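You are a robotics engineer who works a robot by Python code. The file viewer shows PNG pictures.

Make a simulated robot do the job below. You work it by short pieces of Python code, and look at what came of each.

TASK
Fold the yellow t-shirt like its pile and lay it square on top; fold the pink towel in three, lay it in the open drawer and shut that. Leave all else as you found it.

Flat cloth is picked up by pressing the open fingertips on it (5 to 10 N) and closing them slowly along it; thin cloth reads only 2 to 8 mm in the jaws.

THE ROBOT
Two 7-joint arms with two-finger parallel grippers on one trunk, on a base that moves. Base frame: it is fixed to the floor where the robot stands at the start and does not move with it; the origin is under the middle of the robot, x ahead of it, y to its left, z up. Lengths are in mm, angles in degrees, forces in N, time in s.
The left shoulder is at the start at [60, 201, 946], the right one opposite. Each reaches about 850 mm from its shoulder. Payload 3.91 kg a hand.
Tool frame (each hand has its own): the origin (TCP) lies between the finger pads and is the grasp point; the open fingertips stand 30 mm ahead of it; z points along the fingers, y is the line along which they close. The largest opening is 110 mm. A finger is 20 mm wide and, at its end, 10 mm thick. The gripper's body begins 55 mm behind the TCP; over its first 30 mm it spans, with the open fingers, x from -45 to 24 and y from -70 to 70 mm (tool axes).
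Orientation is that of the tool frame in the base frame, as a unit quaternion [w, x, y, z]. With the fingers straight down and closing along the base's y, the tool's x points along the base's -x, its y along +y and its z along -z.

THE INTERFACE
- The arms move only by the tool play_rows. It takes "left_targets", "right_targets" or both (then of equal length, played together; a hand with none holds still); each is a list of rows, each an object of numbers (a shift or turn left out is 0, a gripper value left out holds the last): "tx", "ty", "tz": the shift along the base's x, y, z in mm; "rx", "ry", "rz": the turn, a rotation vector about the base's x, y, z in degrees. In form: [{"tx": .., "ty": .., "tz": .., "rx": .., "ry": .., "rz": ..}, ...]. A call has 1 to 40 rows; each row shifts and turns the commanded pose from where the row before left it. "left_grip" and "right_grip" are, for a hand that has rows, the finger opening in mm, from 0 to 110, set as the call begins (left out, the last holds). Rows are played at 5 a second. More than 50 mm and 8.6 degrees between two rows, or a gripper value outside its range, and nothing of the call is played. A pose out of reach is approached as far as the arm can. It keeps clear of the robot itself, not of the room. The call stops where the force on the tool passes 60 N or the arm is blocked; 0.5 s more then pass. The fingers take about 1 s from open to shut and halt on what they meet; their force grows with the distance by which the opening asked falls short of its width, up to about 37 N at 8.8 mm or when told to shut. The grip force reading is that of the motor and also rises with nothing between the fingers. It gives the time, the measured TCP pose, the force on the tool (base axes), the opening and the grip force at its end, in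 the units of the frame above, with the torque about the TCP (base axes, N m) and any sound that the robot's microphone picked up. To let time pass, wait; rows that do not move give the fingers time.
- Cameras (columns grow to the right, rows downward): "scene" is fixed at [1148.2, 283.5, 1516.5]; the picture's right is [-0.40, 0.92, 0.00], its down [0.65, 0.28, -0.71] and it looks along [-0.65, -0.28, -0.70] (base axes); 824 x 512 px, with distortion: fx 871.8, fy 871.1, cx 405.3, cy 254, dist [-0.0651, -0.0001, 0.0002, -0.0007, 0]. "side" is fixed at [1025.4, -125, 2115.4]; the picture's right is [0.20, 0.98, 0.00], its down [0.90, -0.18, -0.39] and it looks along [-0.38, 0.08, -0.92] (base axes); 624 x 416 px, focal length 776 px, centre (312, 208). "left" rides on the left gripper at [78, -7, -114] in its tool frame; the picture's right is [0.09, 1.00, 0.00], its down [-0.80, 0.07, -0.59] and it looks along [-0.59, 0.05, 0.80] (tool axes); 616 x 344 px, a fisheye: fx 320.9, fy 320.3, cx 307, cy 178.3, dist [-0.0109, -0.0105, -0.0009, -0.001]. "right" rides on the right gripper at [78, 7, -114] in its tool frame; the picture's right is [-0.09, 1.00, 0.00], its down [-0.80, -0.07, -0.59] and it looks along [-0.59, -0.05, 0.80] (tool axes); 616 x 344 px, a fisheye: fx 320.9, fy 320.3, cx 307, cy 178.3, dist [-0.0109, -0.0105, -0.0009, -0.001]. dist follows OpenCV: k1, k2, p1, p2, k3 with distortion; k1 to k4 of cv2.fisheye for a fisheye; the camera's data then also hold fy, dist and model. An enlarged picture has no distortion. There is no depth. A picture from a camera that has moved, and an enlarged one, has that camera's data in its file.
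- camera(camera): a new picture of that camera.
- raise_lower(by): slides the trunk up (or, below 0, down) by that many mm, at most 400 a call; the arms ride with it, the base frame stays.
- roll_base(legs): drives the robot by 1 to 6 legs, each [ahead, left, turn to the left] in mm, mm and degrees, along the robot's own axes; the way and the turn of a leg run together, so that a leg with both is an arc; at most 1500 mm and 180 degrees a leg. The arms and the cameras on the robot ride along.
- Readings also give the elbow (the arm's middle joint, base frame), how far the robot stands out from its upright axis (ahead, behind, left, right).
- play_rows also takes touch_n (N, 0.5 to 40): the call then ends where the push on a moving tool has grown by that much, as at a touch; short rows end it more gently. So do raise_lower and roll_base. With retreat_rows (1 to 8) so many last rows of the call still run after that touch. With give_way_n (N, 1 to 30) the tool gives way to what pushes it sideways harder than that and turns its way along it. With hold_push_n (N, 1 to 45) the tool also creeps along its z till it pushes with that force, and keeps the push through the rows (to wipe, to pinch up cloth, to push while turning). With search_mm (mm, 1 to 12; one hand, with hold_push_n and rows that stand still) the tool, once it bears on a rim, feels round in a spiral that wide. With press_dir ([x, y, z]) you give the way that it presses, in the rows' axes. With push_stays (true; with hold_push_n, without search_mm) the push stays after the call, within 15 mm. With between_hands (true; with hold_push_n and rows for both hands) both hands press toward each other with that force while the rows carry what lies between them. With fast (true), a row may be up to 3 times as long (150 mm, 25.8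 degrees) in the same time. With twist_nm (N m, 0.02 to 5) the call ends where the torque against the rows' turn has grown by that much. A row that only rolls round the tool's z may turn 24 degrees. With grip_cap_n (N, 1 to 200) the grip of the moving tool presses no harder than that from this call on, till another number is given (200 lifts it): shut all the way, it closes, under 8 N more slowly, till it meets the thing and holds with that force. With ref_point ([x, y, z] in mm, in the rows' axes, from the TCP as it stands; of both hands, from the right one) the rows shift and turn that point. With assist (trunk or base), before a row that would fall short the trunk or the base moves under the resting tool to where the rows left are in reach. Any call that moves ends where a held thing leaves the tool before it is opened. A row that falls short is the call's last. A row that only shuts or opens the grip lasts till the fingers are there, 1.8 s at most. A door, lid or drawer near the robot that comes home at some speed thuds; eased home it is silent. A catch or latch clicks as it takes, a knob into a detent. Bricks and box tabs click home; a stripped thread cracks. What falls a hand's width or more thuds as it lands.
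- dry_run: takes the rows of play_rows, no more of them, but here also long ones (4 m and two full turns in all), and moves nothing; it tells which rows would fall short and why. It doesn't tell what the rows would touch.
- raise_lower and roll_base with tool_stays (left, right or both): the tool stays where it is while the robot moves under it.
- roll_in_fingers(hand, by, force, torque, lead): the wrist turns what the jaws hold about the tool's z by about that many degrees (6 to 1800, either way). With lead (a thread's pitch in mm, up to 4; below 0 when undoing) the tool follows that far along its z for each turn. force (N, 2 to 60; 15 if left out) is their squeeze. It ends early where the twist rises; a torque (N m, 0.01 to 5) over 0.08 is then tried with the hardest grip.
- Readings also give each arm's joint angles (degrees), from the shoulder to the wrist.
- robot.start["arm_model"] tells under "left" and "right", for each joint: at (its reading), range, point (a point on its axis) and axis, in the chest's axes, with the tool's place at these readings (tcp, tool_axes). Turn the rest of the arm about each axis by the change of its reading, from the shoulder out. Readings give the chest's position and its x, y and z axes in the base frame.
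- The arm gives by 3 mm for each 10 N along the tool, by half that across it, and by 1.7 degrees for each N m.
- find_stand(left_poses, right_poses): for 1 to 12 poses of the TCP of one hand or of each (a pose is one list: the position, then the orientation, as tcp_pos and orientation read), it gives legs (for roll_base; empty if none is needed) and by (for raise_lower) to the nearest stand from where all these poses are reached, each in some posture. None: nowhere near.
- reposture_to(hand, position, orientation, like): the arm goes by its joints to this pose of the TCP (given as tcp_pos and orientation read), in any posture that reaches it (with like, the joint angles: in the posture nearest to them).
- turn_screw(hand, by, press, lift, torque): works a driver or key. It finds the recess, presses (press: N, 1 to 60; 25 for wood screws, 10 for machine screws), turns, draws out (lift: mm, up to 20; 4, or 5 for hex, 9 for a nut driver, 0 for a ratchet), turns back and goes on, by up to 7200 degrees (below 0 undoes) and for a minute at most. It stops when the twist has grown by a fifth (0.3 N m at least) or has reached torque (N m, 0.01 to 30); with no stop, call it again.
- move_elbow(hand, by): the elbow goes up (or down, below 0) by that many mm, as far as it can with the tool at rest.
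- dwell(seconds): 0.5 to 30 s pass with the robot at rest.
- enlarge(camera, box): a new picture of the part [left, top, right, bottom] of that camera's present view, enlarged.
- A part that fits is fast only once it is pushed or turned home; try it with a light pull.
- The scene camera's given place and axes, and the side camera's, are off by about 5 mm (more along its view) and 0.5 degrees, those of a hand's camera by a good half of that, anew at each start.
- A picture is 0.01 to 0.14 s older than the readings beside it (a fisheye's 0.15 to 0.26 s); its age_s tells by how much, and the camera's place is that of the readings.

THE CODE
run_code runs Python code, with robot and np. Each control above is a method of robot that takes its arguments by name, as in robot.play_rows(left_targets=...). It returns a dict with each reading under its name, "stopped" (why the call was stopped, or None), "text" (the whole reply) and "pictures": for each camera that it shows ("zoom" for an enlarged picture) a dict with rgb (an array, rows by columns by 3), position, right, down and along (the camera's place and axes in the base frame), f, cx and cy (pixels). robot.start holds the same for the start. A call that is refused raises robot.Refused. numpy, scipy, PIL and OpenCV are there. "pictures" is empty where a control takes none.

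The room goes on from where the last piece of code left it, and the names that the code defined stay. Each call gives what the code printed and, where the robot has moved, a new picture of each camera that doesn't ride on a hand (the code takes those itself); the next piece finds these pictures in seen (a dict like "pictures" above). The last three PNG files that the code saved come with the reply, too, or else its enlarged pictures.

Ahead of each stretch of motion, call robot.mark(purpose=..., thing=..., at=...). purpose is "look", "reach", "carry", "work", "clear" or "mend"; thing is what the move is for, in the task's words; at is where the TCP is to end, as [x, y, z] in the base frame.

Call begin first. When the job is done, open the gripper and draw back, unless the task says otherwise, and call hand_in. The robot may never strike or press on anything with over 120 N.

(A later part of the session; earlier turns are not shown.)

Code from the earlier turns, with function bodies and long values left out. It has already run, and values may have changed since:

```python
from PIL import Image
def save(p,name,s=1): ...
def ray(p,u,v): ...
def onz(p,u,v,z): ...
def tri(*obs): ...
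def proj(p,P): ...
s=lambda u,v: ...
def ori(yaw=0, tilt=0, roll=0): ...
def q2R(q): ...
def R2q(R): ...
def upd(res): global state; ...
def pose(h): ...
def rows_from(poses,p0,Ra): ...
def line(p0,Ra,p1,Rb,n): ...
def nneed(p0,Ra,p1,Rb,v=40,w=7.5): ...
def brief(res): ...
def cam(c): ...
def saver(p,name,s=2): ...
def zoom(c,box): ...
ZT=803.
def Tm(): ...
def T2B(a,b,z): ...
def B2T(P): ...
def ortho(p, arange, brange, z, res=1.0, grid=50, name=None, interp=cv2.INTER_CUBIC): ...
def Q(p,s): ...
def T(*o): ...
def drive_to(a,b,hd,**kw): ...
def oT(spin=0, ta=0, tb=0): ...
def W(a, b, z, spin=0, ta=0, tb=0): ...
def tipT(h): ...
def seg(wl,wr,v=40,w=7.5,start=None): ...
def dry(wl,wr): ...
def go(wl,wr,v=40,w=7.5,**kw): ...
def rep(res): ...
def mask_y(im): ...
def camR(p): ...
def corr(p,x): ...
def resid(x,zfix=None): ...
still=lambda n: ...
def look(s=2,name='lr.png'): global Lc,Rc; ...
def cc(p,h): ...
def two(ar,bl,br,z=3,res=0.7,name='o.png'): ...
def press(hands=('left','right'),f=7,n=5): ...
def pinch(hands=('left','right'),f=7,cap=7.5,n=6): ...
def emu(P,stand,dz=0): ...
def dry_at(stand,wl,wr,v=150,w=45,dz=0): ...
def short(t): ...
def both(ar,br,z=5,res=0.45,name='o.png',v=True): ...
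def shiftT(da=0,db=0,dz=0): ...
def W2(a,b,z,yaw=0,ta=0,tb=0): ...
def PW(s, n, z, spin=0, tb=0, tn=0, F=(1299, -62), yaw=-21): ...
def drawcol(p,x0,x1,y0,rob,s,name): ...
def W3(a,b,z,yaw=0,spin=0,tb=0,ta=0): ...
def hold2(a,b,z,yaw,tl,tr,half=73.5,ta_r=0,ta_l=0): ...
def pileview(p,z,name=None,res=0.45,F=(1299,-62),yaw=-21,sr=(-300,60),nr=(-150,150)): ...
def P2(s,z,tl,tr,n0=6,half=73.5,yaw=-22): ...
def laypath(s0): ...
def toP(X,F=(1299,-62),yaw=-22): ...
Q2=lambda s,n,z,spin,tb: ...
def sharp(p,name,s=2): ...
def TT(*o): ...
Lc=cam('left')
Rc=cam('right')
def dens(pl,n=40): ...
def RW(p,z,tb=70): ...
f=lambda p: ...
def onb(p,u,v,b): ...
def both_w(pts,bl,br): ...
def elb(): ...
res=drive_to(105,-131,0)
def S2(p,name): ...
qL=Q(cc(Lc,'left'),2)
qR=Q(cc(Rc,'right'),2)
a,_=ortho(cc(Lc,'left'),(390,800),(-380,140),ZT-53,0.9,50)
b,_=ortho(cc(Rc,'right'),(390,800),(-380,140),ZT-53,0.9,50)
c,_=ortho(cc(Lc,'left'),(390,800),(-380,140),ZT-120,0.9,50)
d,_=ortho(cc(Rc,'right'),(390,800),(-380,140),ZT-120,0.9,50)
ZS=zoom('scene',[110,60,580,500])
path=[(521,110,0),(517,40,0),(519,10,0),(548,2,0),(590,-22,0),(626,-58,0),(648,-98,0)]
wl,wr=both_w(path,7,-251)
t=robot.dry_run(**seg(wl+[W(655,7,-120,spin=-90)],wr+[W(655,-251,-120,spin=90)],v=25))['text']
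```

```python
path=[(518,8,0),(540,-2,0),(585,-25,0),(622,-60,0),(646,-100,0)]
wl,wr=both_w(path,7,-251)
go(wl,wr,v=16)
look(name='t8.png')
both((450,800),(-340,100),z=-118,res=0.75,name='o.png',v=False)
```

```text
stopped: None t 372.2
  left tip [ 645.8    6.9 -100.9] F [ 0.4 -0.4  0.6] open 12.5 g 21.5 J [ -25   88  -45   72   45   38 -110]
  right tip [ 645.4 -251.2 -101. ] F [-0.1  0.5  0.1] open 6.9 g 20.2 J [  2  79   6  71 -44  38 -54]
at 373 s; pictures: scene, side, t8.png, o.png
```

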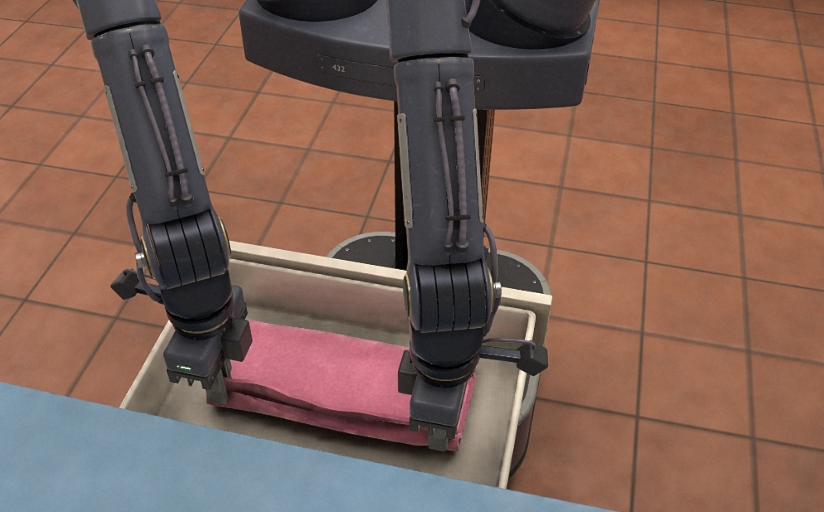

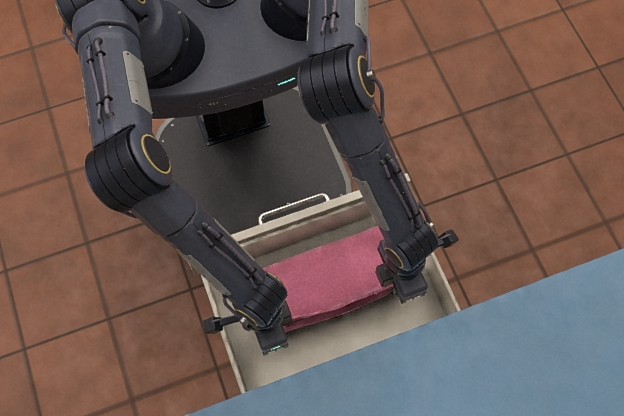

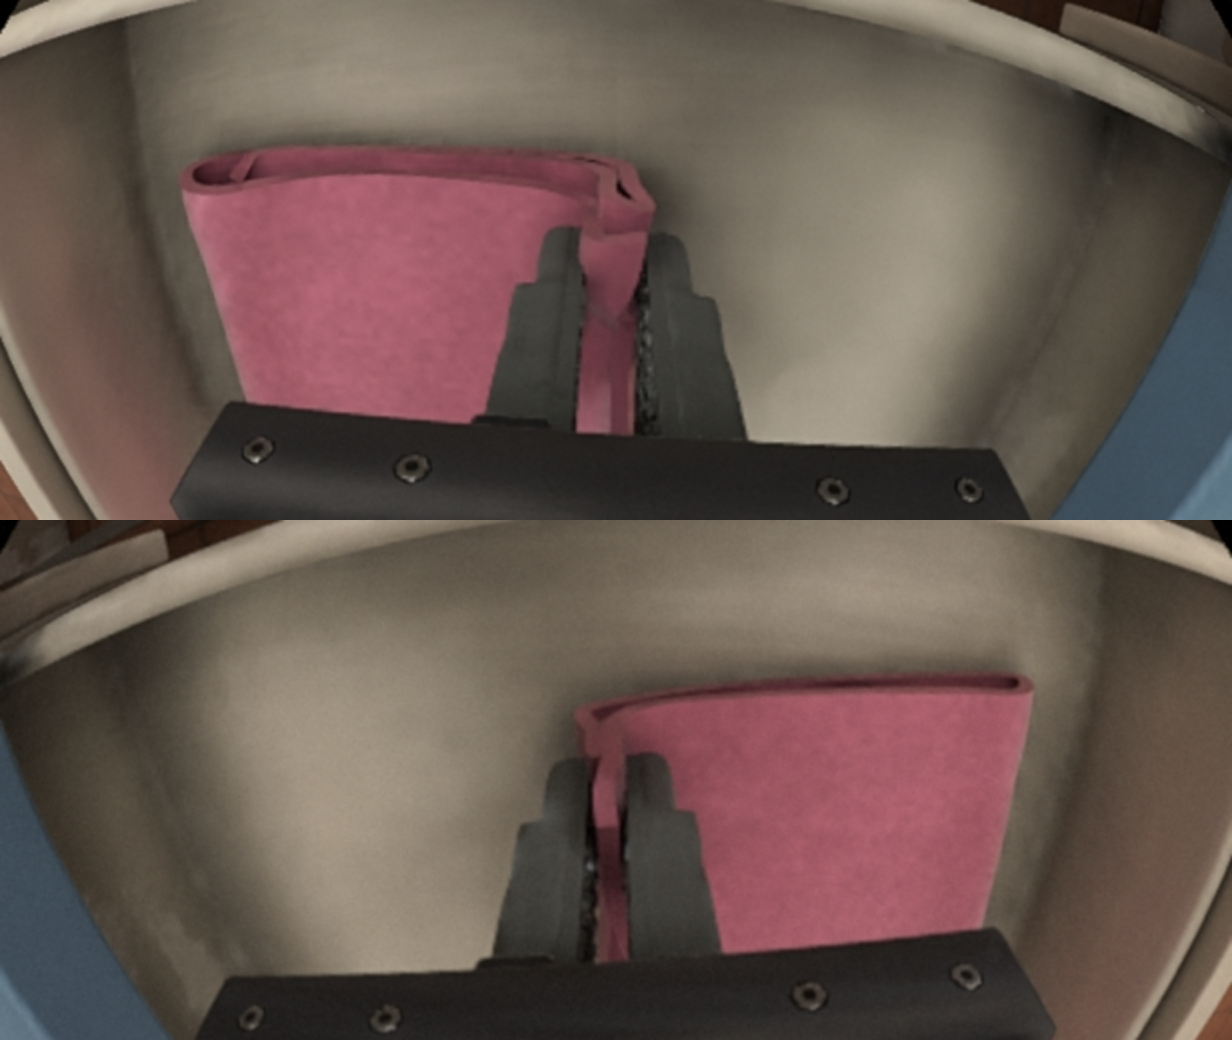

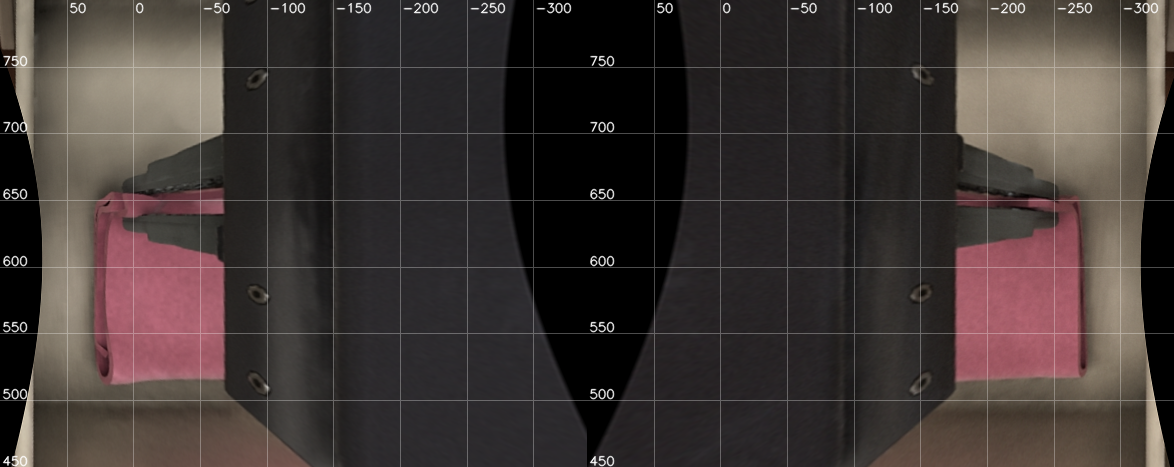

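```python
wl,wr=both_w([(651,-114,0)],7,-251)
go(wl,wr,v=8)
robot.mark(purpose='clear',thing='pink towel',at=list(map(float,W(640,-251,-20,spin=90)[0])))
res=upd(robot.play_rows(left_targets=[shiftT(3,0,0),shiftT(3,0,1),shiftT(3,0,1)],right_targets=[shiftT(3,0,0),shiftT(3,0,1),shiftT(3,0,1)],left_grip=46,right_grip=46,grip_cap_n=200)); rep(res)
wl,wr=both_w([(661,-90,0),(650,-55,0)],7,-251)
go(wl,wr,v=14)
look(name='t8.png')
both((450,800),(-340,100),z=-118,res=0.75,name='o.png',v=False)
```

```text
stopped: None t 373.5
  left tip [ 651.2    7.  -112.8] F [ 0.2 -0.7  1.5] open 12.5 g 21.1 J [ -23   90  -44   69   44   38 -109]
  right tip [ 650.8 -250.8 -112.8] F [-0.6  0.3  2.2] open 6.9 g 20.8 J [  2  81   6  68 -44  39 -56]
stopped: None t 375.3
  left tip [ 660.2    7.2 -111.5] F [0.5 0.1 0.3] open 46.5 g 0.5 J [ -23   90  -45   67   44   40 -108]
  right tip [ 659.6 -251.3 -112. ] F [0.5 0.2 0.2] open 45.9 g 0.1 J [  2  82   6  65 -43  41 -57]
stopped: None t 376.9
  left tip [649.9   6.9 -55.1] F [ 0.7 -0.2 -0.1] open 46.5 g 0.1 J [ -28   82  -46   75   43   41 -109]
  right tip [ 650.3 -251.5  -54.7] F [0.3 0.5 0. ] open 45.9 g 0.2 J [  1  73   7  74 -42  42 -55]
at 377 s; pictures: scene, side, t8.png, o.png
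```

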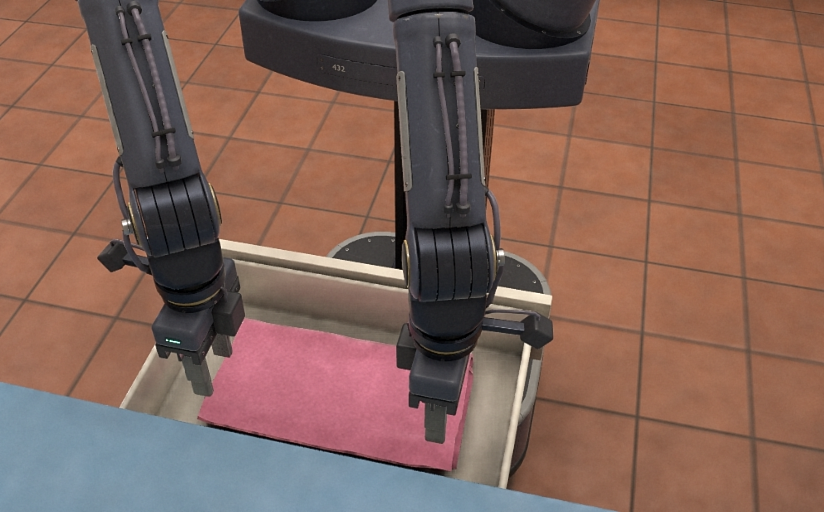

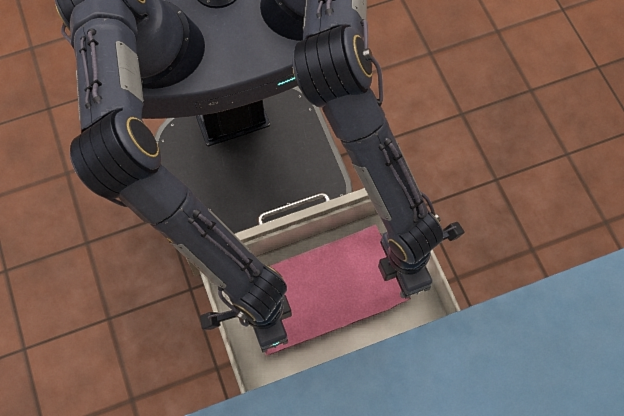

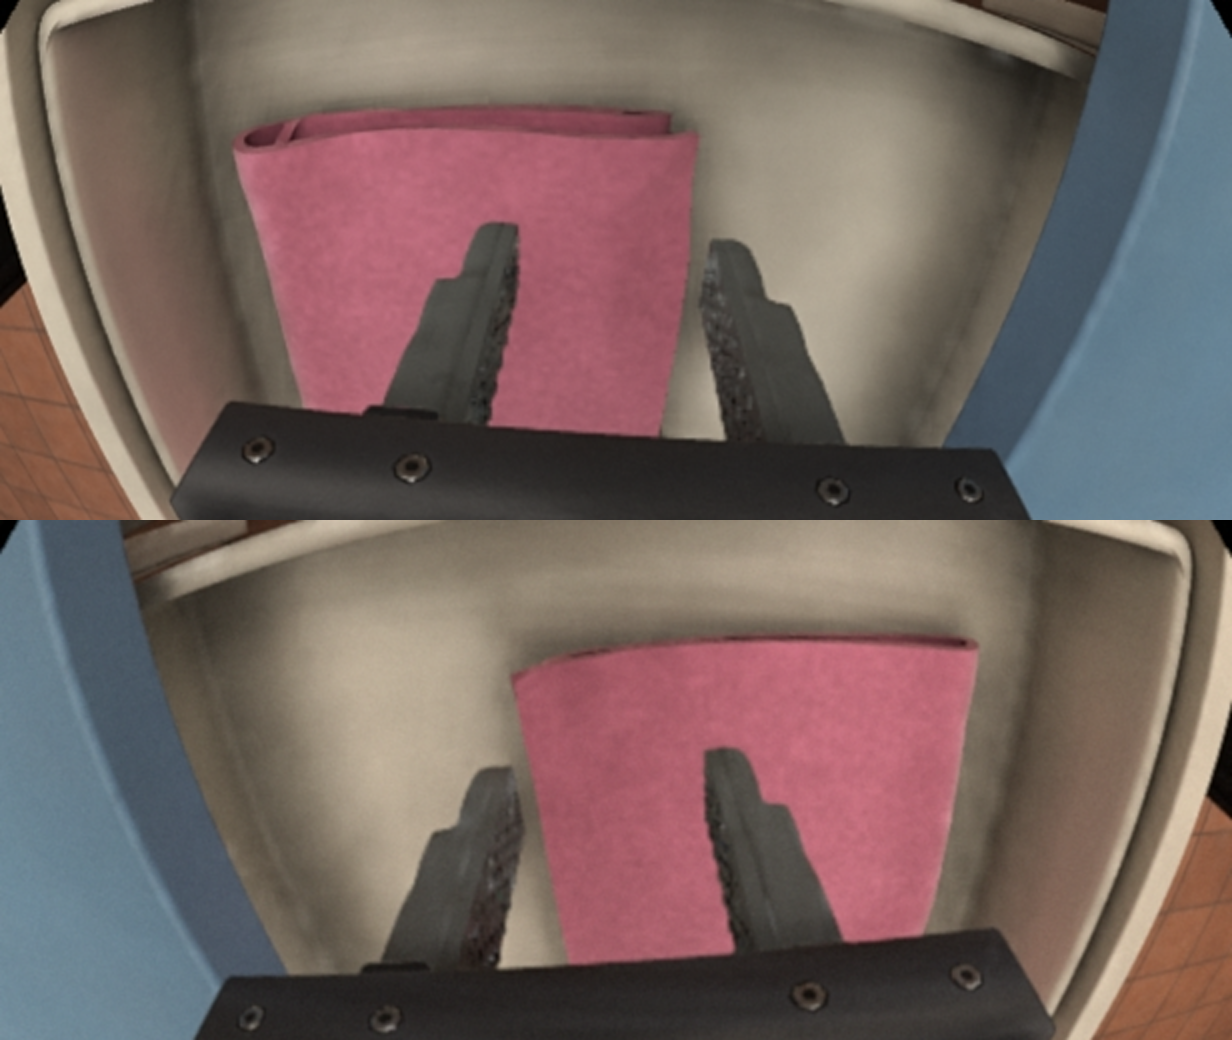

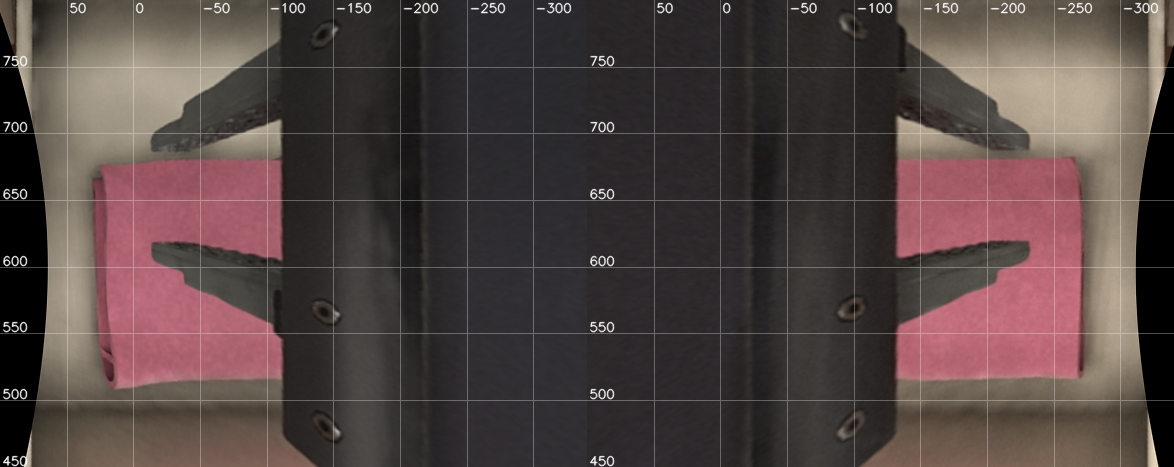

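```python
def HP(Ab,t,gap=0):
    tr=np.radians(t); n=np.array([np.cos(tr),np.sin(tr)]); d=np.array([np.sin(tr),-np.cos(tr)])
    p=np.array([Ab,-89])-(17+gap)*n+14*d
    return W(p[0],-122,p[1],spin=90,ta=t)
wr=[W(615,-240,-5,spin=90),W(500,-170,10,spin=90),W(410,-128,-5,spin=90),W(390,-122,-50,spin=90),HP(421,0,12)]
wl=[W(635,20,10,spin=-90),W(610,70,70,spin=-90),W(590,110,115,spin=-90),W(580,130,135,spin=-90),W(575,140,145,spin=-90)]
push=[HP(421,0),HP(500,8),HP(580,24),HP(660,40),HP(740,42)]
t=robot.dry_run(**seg(wl+[wl[-1]]*5,wr+push,v=45,w=8))['text']; print(t[:900])
if t.startswith('every'):
    robot.mark(purpose='reach',thing='drawer',at=list(map(float,wr[-1][0])))
    go(wl,wr,v=32,right_grip=4); elb()
    look(name='t9.png')
```

```text
every row is in reach
stopped: None t 380.5
  left tip [575.4 140.3 145.2] F [ 0.8 -0.2 -0.2] open 46.5 g 0.0 J [ -34   49  -62   98   30   51 -122]
  right tip [ 392.2 -120.6 -103.2] F [0.4 0.3 0.1] open 4.0 g 0.0 J [-45  82 -14 111 -46   1  -3]
{'left_elbow': [366.0, 13.0, 578.0], 'right_elbow': [392.0, -127.0, 445.0]}
at 380 s; pictures: scene, side, t9.png
```

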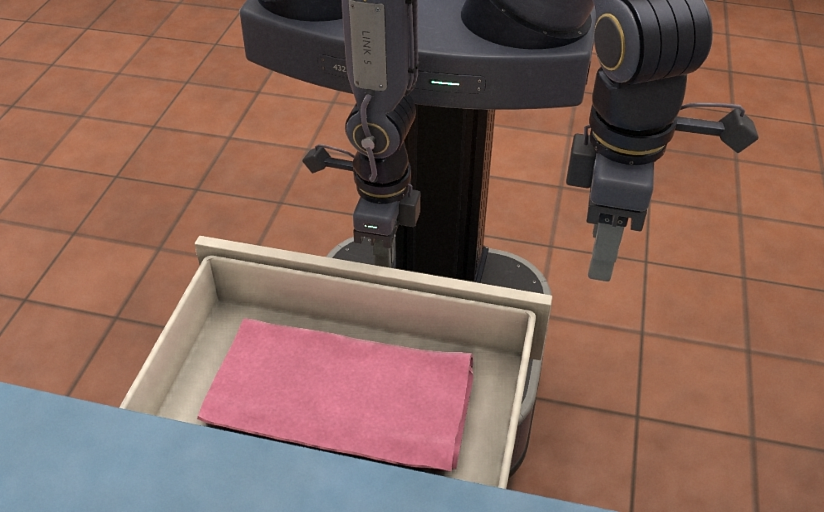

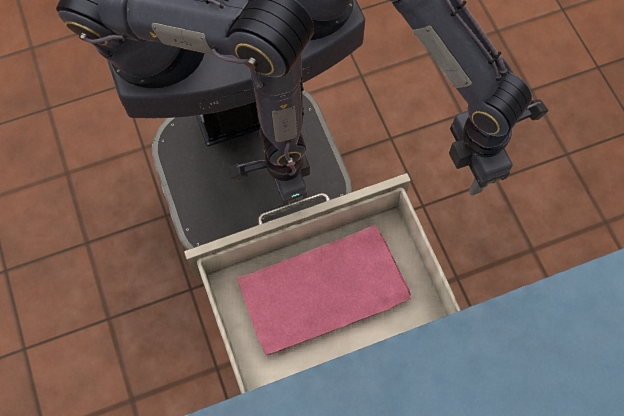

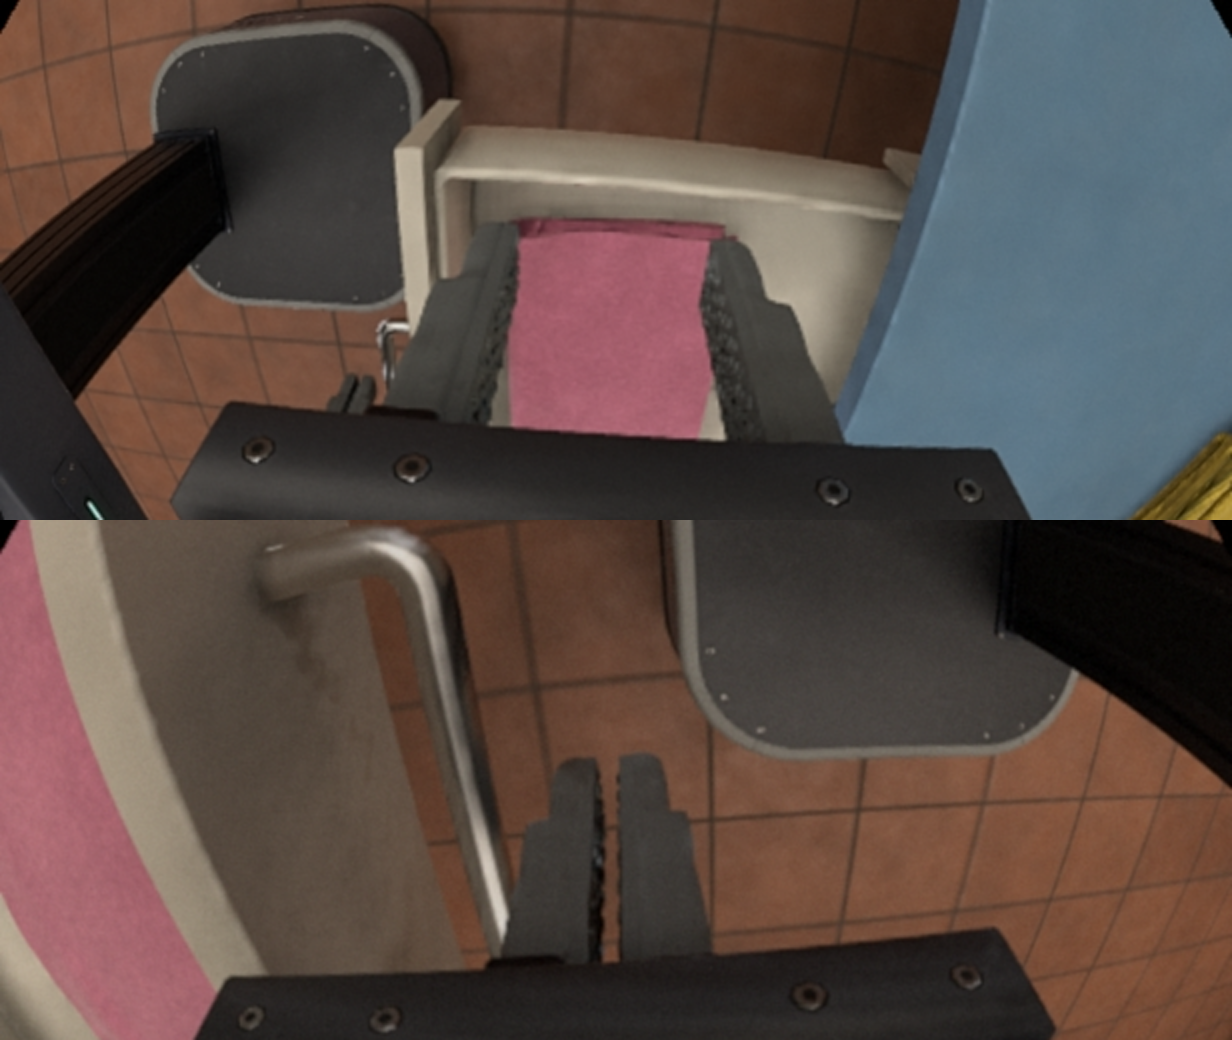

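```python
pts=[(416,0),(426,0.5),(442,2),(464,4),(490,7),(516,11),(542,16),(568,22),(592,28),(614,33),(632,37),(647,40),(659,41.5),(668,42)]
wr=[HP(a,t) for a,t in pts]
robot.mark(purpose='work',thing='drawer',at=list(map(float,HP(715,42)[0])))
k=seg(None,wr,v=45,w=8); print(len(k['right_targets']),robot.dry_run(**k)['text'][:300])
res=go(None,wr,v=45,w=8); print(res.get('sound'),[x for x in res['text'].split('\n') if 'sound' in x.lower() or 'hear' in x.lower()])
look(name='t9.png')
```

```text
14 every row is in reach
stopped: None t 383.7
  left tip [575.1 140.7 145. ] F [ 0.7 -0.4 -0.1] open 46.5 g 0.1 J [ -34   49  -62   98   30   51 -122]
  right tip [ 659.4 -122.6 -111.4] F [-14.6  -0.1  -1.1] open 2.3 g 0.1 J [-62 115 -56  85 -18 -18   4]
None []
at 384 s; pictures: scene, side, t9.png
```

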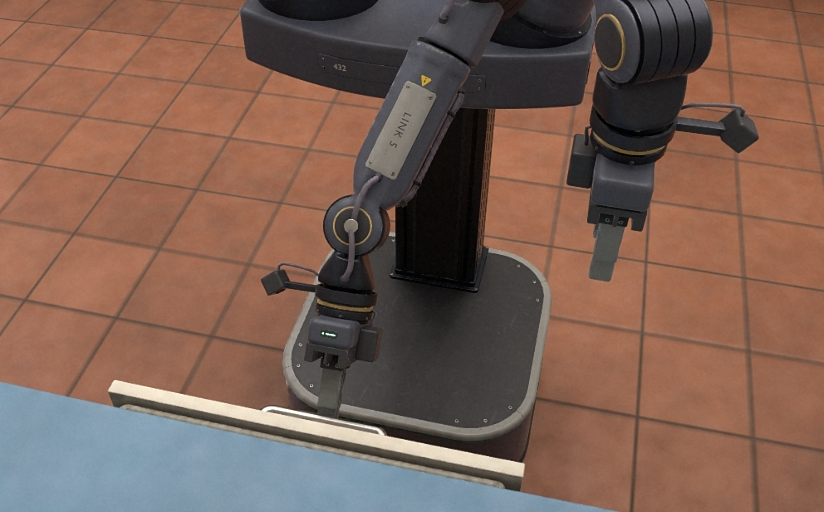

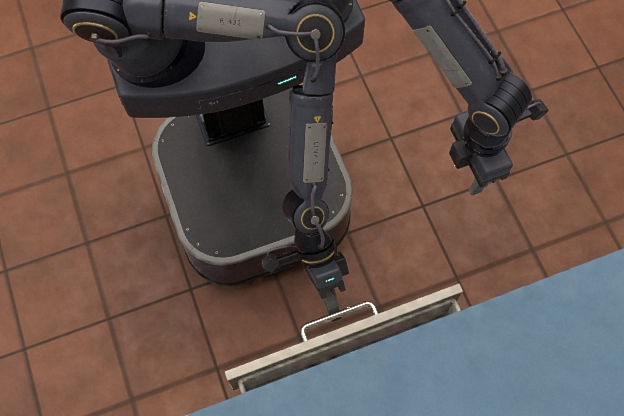

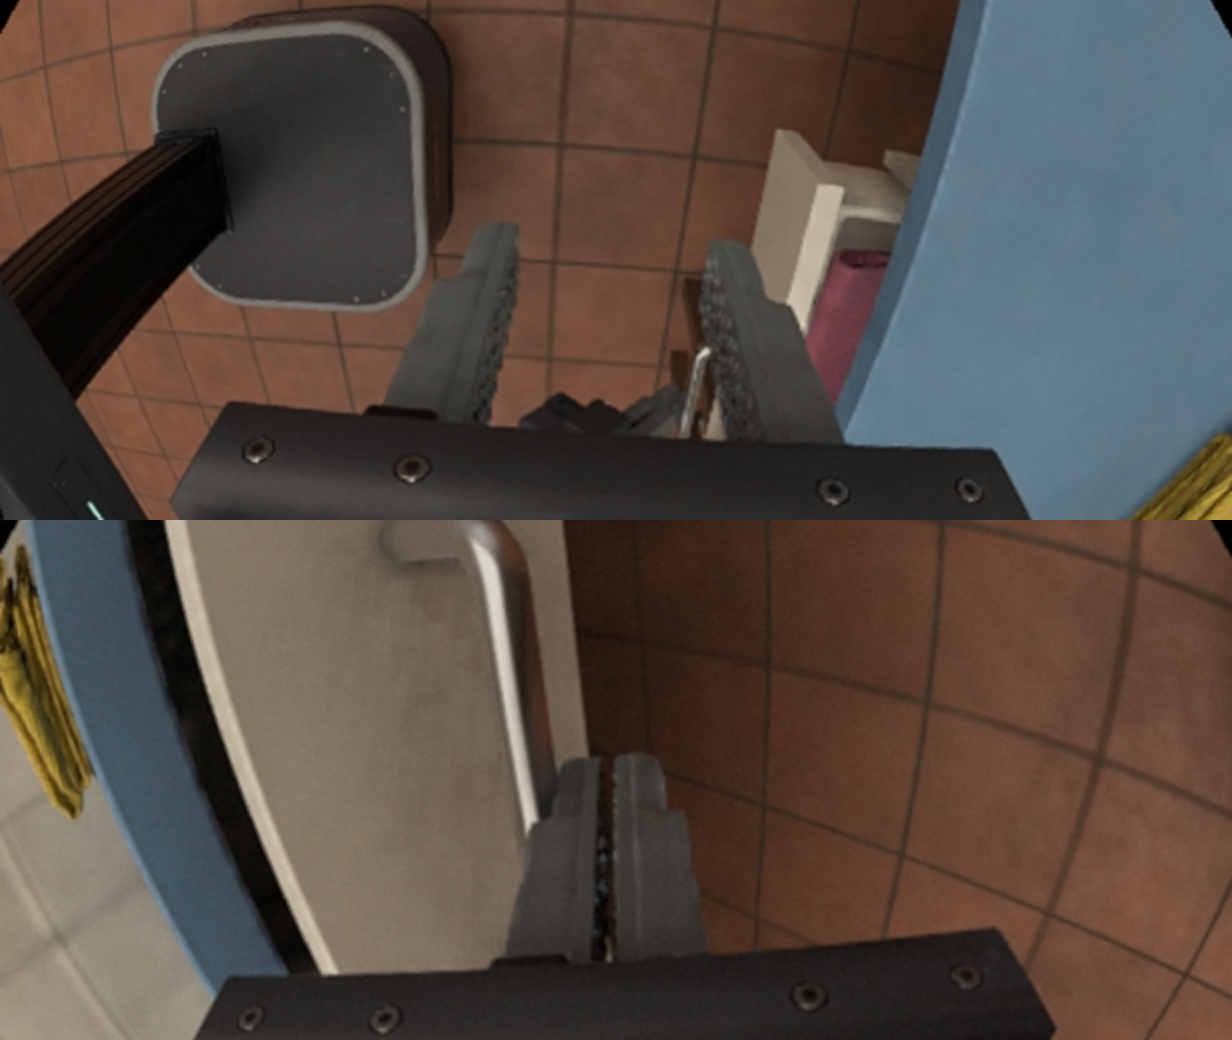

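```python
wr=[HP(a,42) for a in range(673,739,5)]
k=seg(None,wr,v=45,w=8); print(len(k['right_targets']),robot.dry_run(**k)['text'][:300])
res=go(None,wr,v=45,w=8,touch_n=12); print(res['text'][:900]); elb()
look(name='t9.png')
```

```text
14 every row is in reach
stopped: stopped in row 14 (right hand): the force on the tool changed by as much as was asked; the commanded pose now lies on the row's line, as far along as the tool got t 387.3
  left tip [575.8 140.8 144.8] F [ 0.7 -0.2  0.3] open 46.5 g 0.1 J [ -34   49  -62   98   30   51 -122]
  right tip [ 722.8 -122.1 -112.9] F [-4.3  0.6 -4.6] open 3.0 g 0.1 J [-50 111 -55  72 -26 -11   2]
t: 387.3
left_tcp_pos: [544.0, 235.1, 977.8]
left_orientation: [0.006, 0.645, 0.764, 0.0]
left_contact_force: [0.7, -0.1, 0.3]
left_moment: [0.01, 0.1, -0.02]
left_opening: 46.5
left_grasp_force: 0.1
left_joint angles: [-34.1, 48.8, -61.6, 98.4, 29.8, 50.7, -122.4]
left_elbow: [359.0, 74.0, 1381.0]
right_tcp_pos: [713.3, -3.2, 712.5]
right_orientation: [-0.273, 0.715, -0.602, 0.23]
right_contact_force: [-4.3, -0.1, -4.6]
right_moment: [-0.06, 0.13, 0.08]
right_opening: 3.0
right_grasp_force: 0.1
right_joint angles: [-50.0, 110.9, -55.2, 71.7, -25.9, -11.4, 1.5]
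right_elbow: [364.0, -3.0, 1093.0]
right joints allow a turn about the tool's z of: [360.0, -200.0]
trunk travel left (down, up): [-567.0, 23.0]
robot x, y, heading: [115.3, -110.4, 9.0]
stands out: [640.0, 290.0, 380.0, 300.0]
chest position: [117.0, -109.0, 1123.0]
chest axes: [[0.9874, 0.1583, -0.0022], [-0.1583, 0.9874, -0.000
{'left_elbow': [366.0, 13.0, 578.0], 'right_elbow': [358.0, -64.0, 290.0]}
at 387 s; pictures: scene, side, t9.png
```

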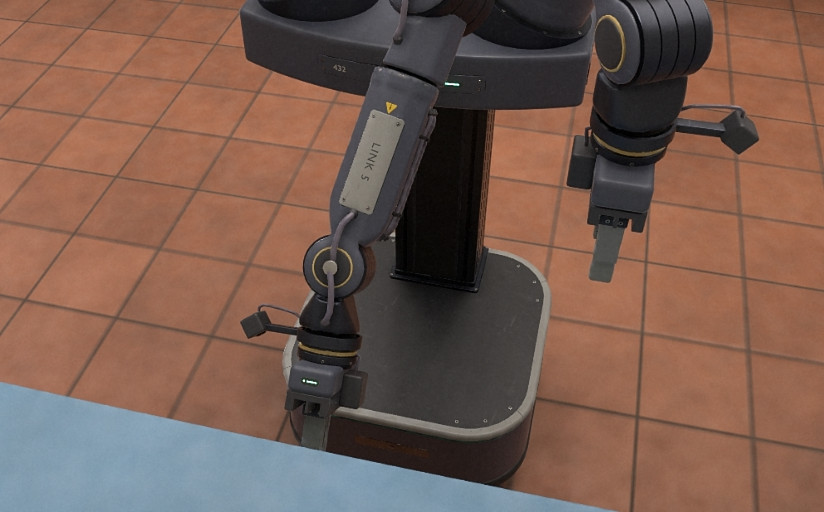

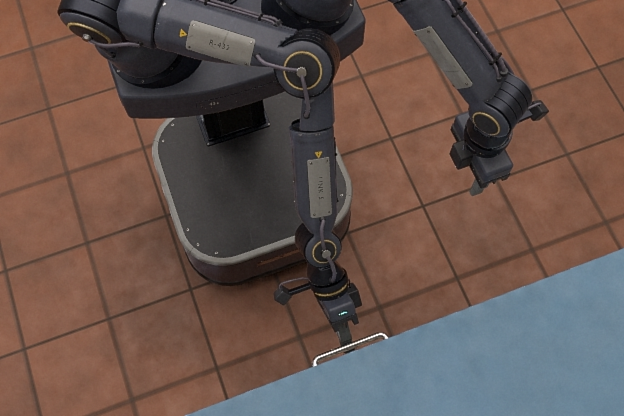

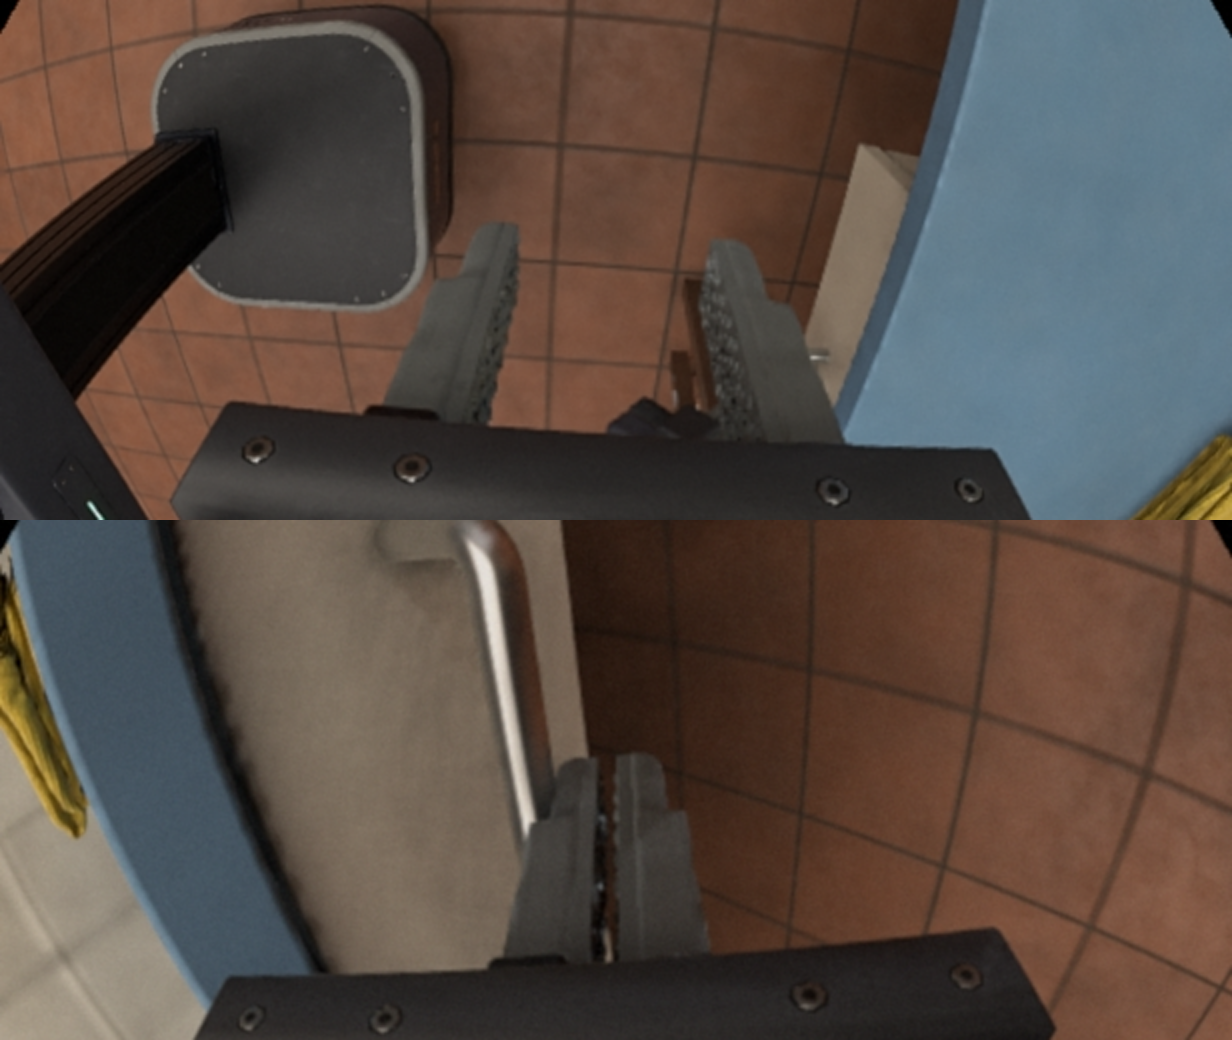

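```python
print(res['text'][900:])
ZL=zoom('left',[400,50,490,130]); sharp(ZL,'zl.png',s=1.5)
qL=Q(cc(Lc,'left'),2)
for nm,uv in dict(front=(861,145),back=(882,150),runner=(886,150)).items():
    print(nm,[np.round(onb(*qL(*uv),b),0).tolist() for b in (90,98,106)])
```

```text
9], [0.002, 0.0012, 1.0]]
heard: thud
stopped in row 14 (right hand): the force on the tool changed by as much as was asked; the commanded pose now lies on the row's line, as far along as the tool got
front [[779.0, 90.0, -185.0], [766.0, 98.0, -156.0], [753.0, 106.0, -127.0]]
back [[797.0, 90.0, -182.0], [783.0, 98.0, -153.0], [769.0, 106.0, -124.0]]
runner [[802.0, 90.0, -185.0], [788.0, 98.0, -155.0], [773.0, 106.0, -126.0]]
at 387 s; pictures: zl.png
```

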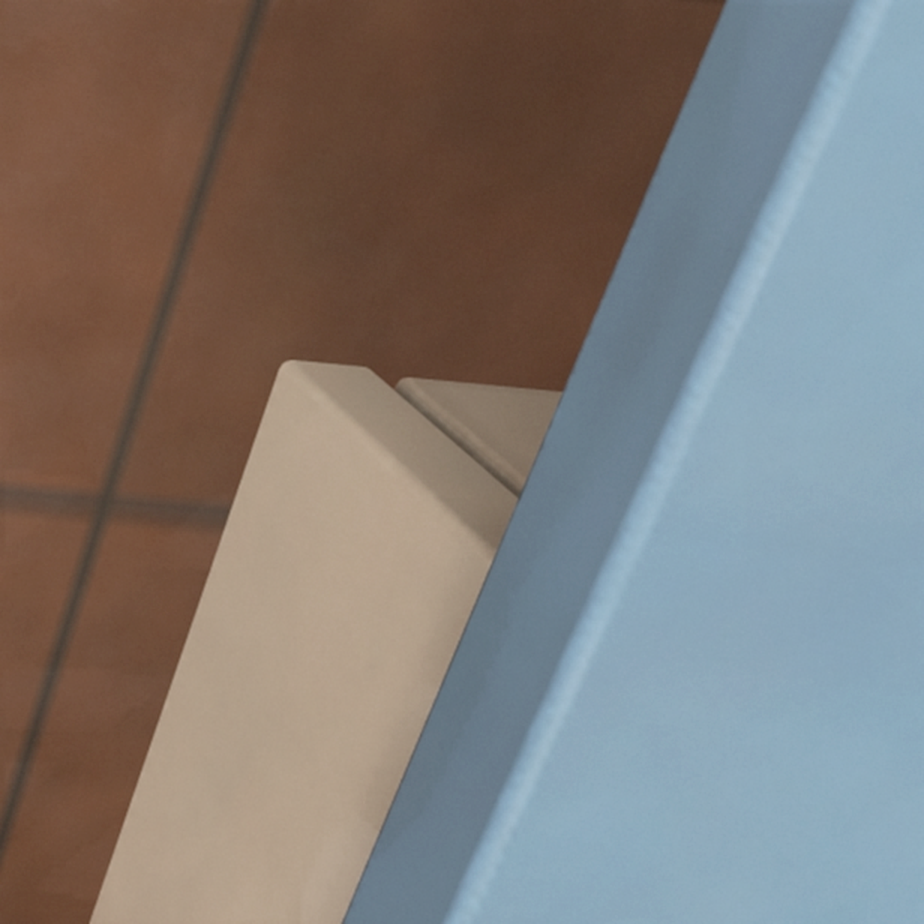

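```python
wr=[W(680,-124,-100,spin=90,ta=40),W(625,-160,-20,spin=75,ta=30),W(600,-220,100,spin=40,ta=20),W(600,-260,200,spin=10,ta=20)]
k=seg(None,wr,v=38,w=8); t=robot.dry_run(**k)['text']; print(len(k['right_targets']),t[:400])
if t.startswith('every'):
    robot.mark(purpose='clear',thing='drawer',at=list(map(float,wr[-1][0])))
    go(None,wr[:1],v=25,w=8)
    res=go(None,wr[1:],v=38,w=8,right_grip=70); print([x for x in res['text'].split('\n') if 'heard' in x])
look(name='t10.png')
ZL=zoom('left',[400,50,490,130]); sharp(ZL,'zl.png',s=1.0)
```

```text
14 every row is in reach
stopped: None t 388.3
  left tip [575.5 140.7 144.7] F [ 0.8 -0.4  0. ] open 46.5 g 0.1 J [ -34   49  -62   98   30   51 -122]
  right tip [ 680.9 -123.2  -96.9] F [0.1 0.3 0.2] open 4.0 g 0.1 J [-57 109 -54  83 -24 -15   2]
stopped: None t 391.2
  left tip [575.5 140.1 145. ] F [ 0.7 -0.3  0.2] open 46.5 g 0.2 J [ -34   49  -62   98   30   51 -122]
  right tip [ 600.3 -260.6  199.7] F [ 0.2 -0.   0.1] open 70.0 g 0.2 J [-36  31 -26 108 -20  30  17]
[]
at 391 s; pictures: scene, side, t10.png, zl.png
```

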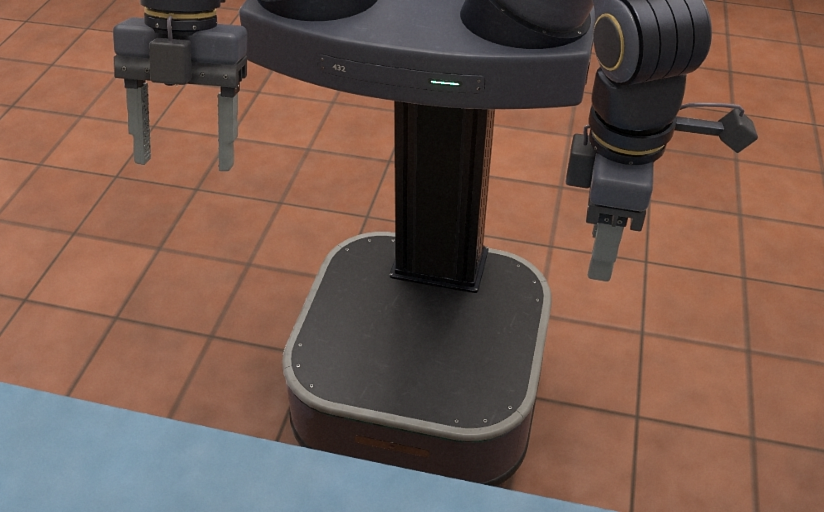

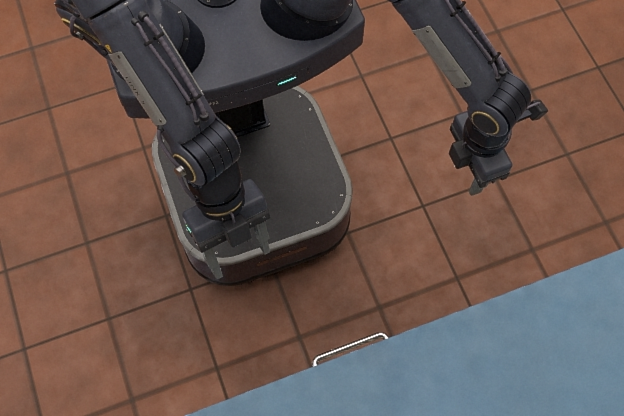

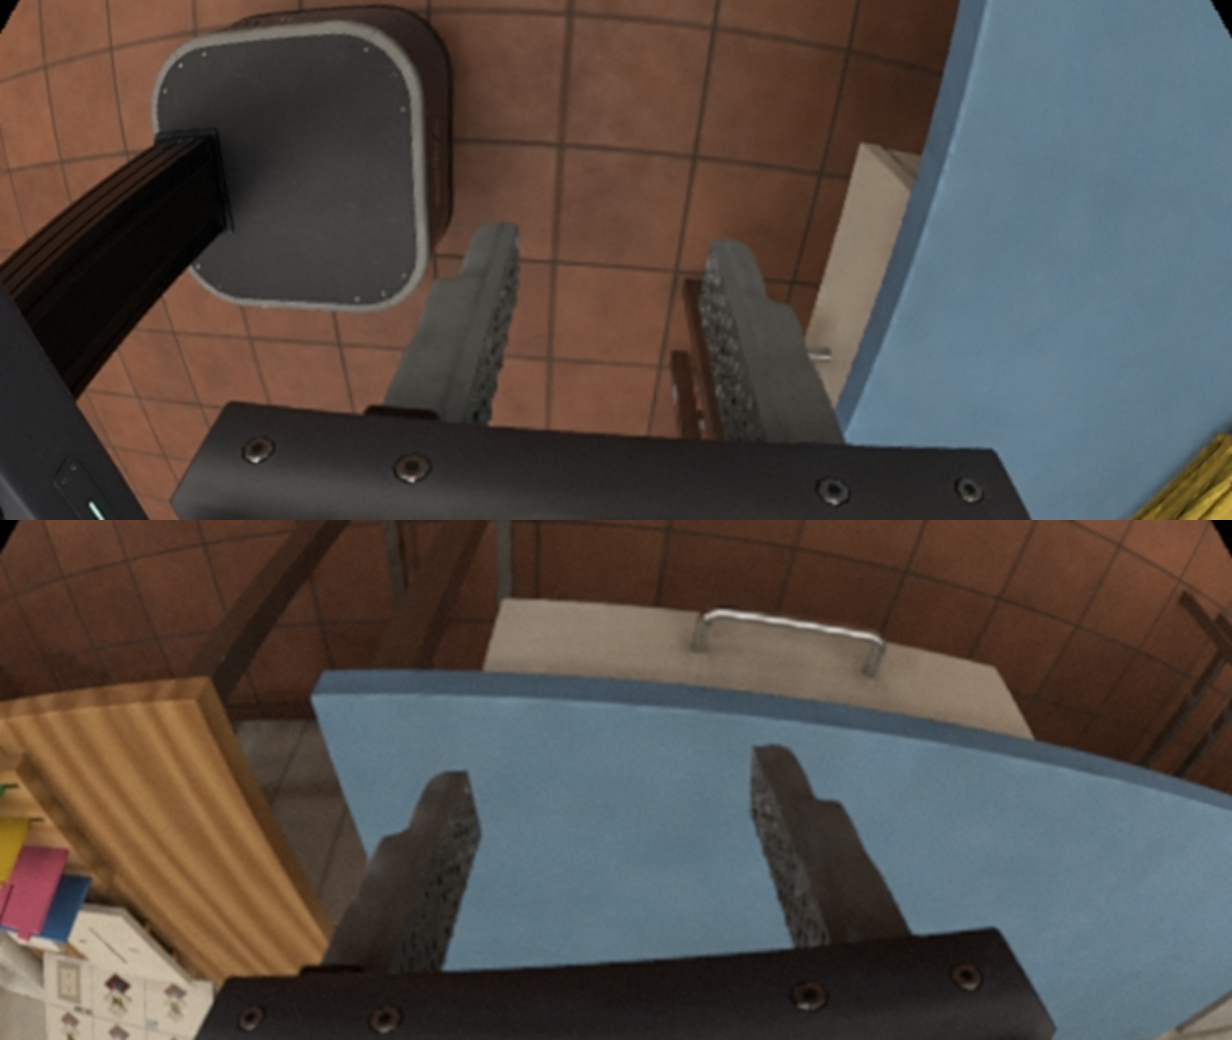

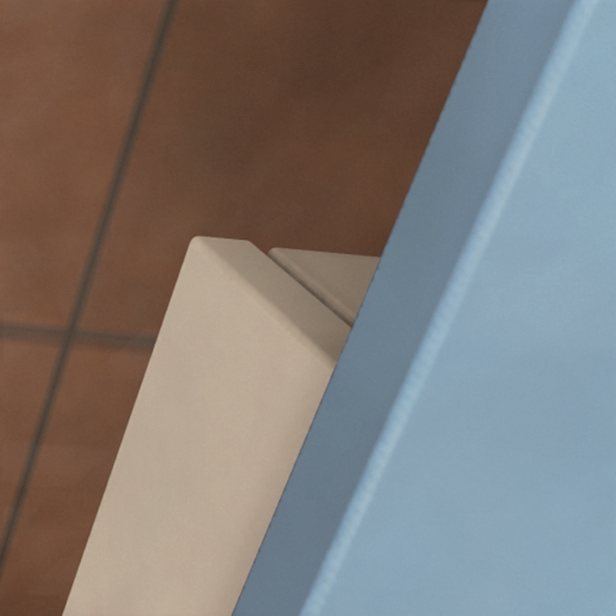

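```python
ZL=zoom('left',[520,195,616,320]); sharp(ZL,'zl.png',s=1.4)
```

```text
at 391 s; pictures: zl.png
```

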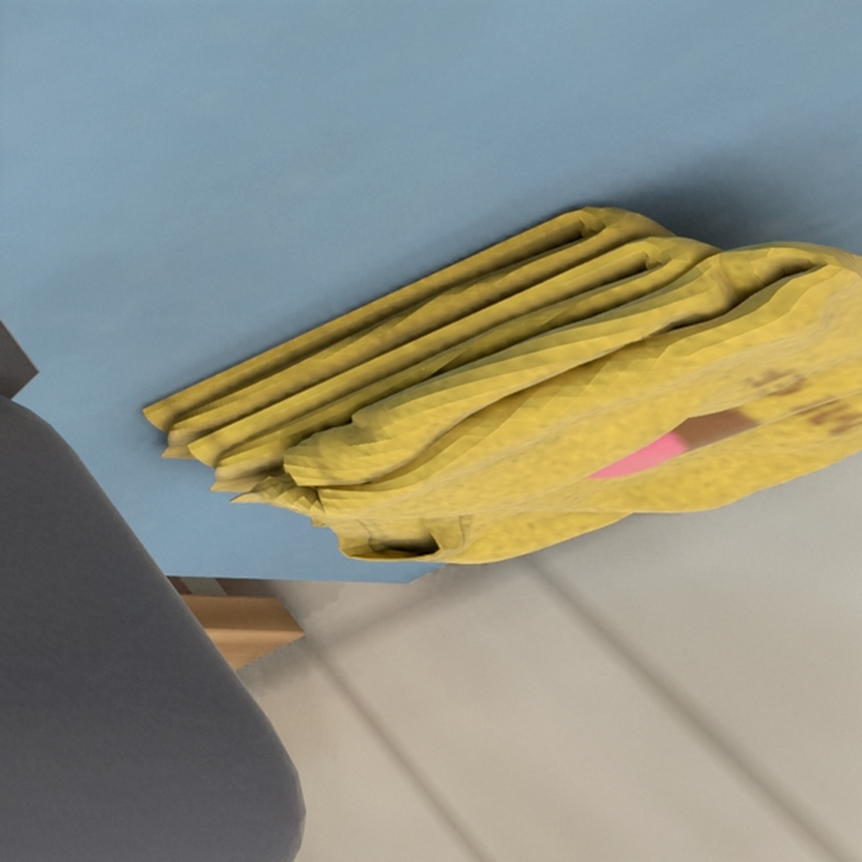

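Request:
hand_in()

```text
Handed in.
```

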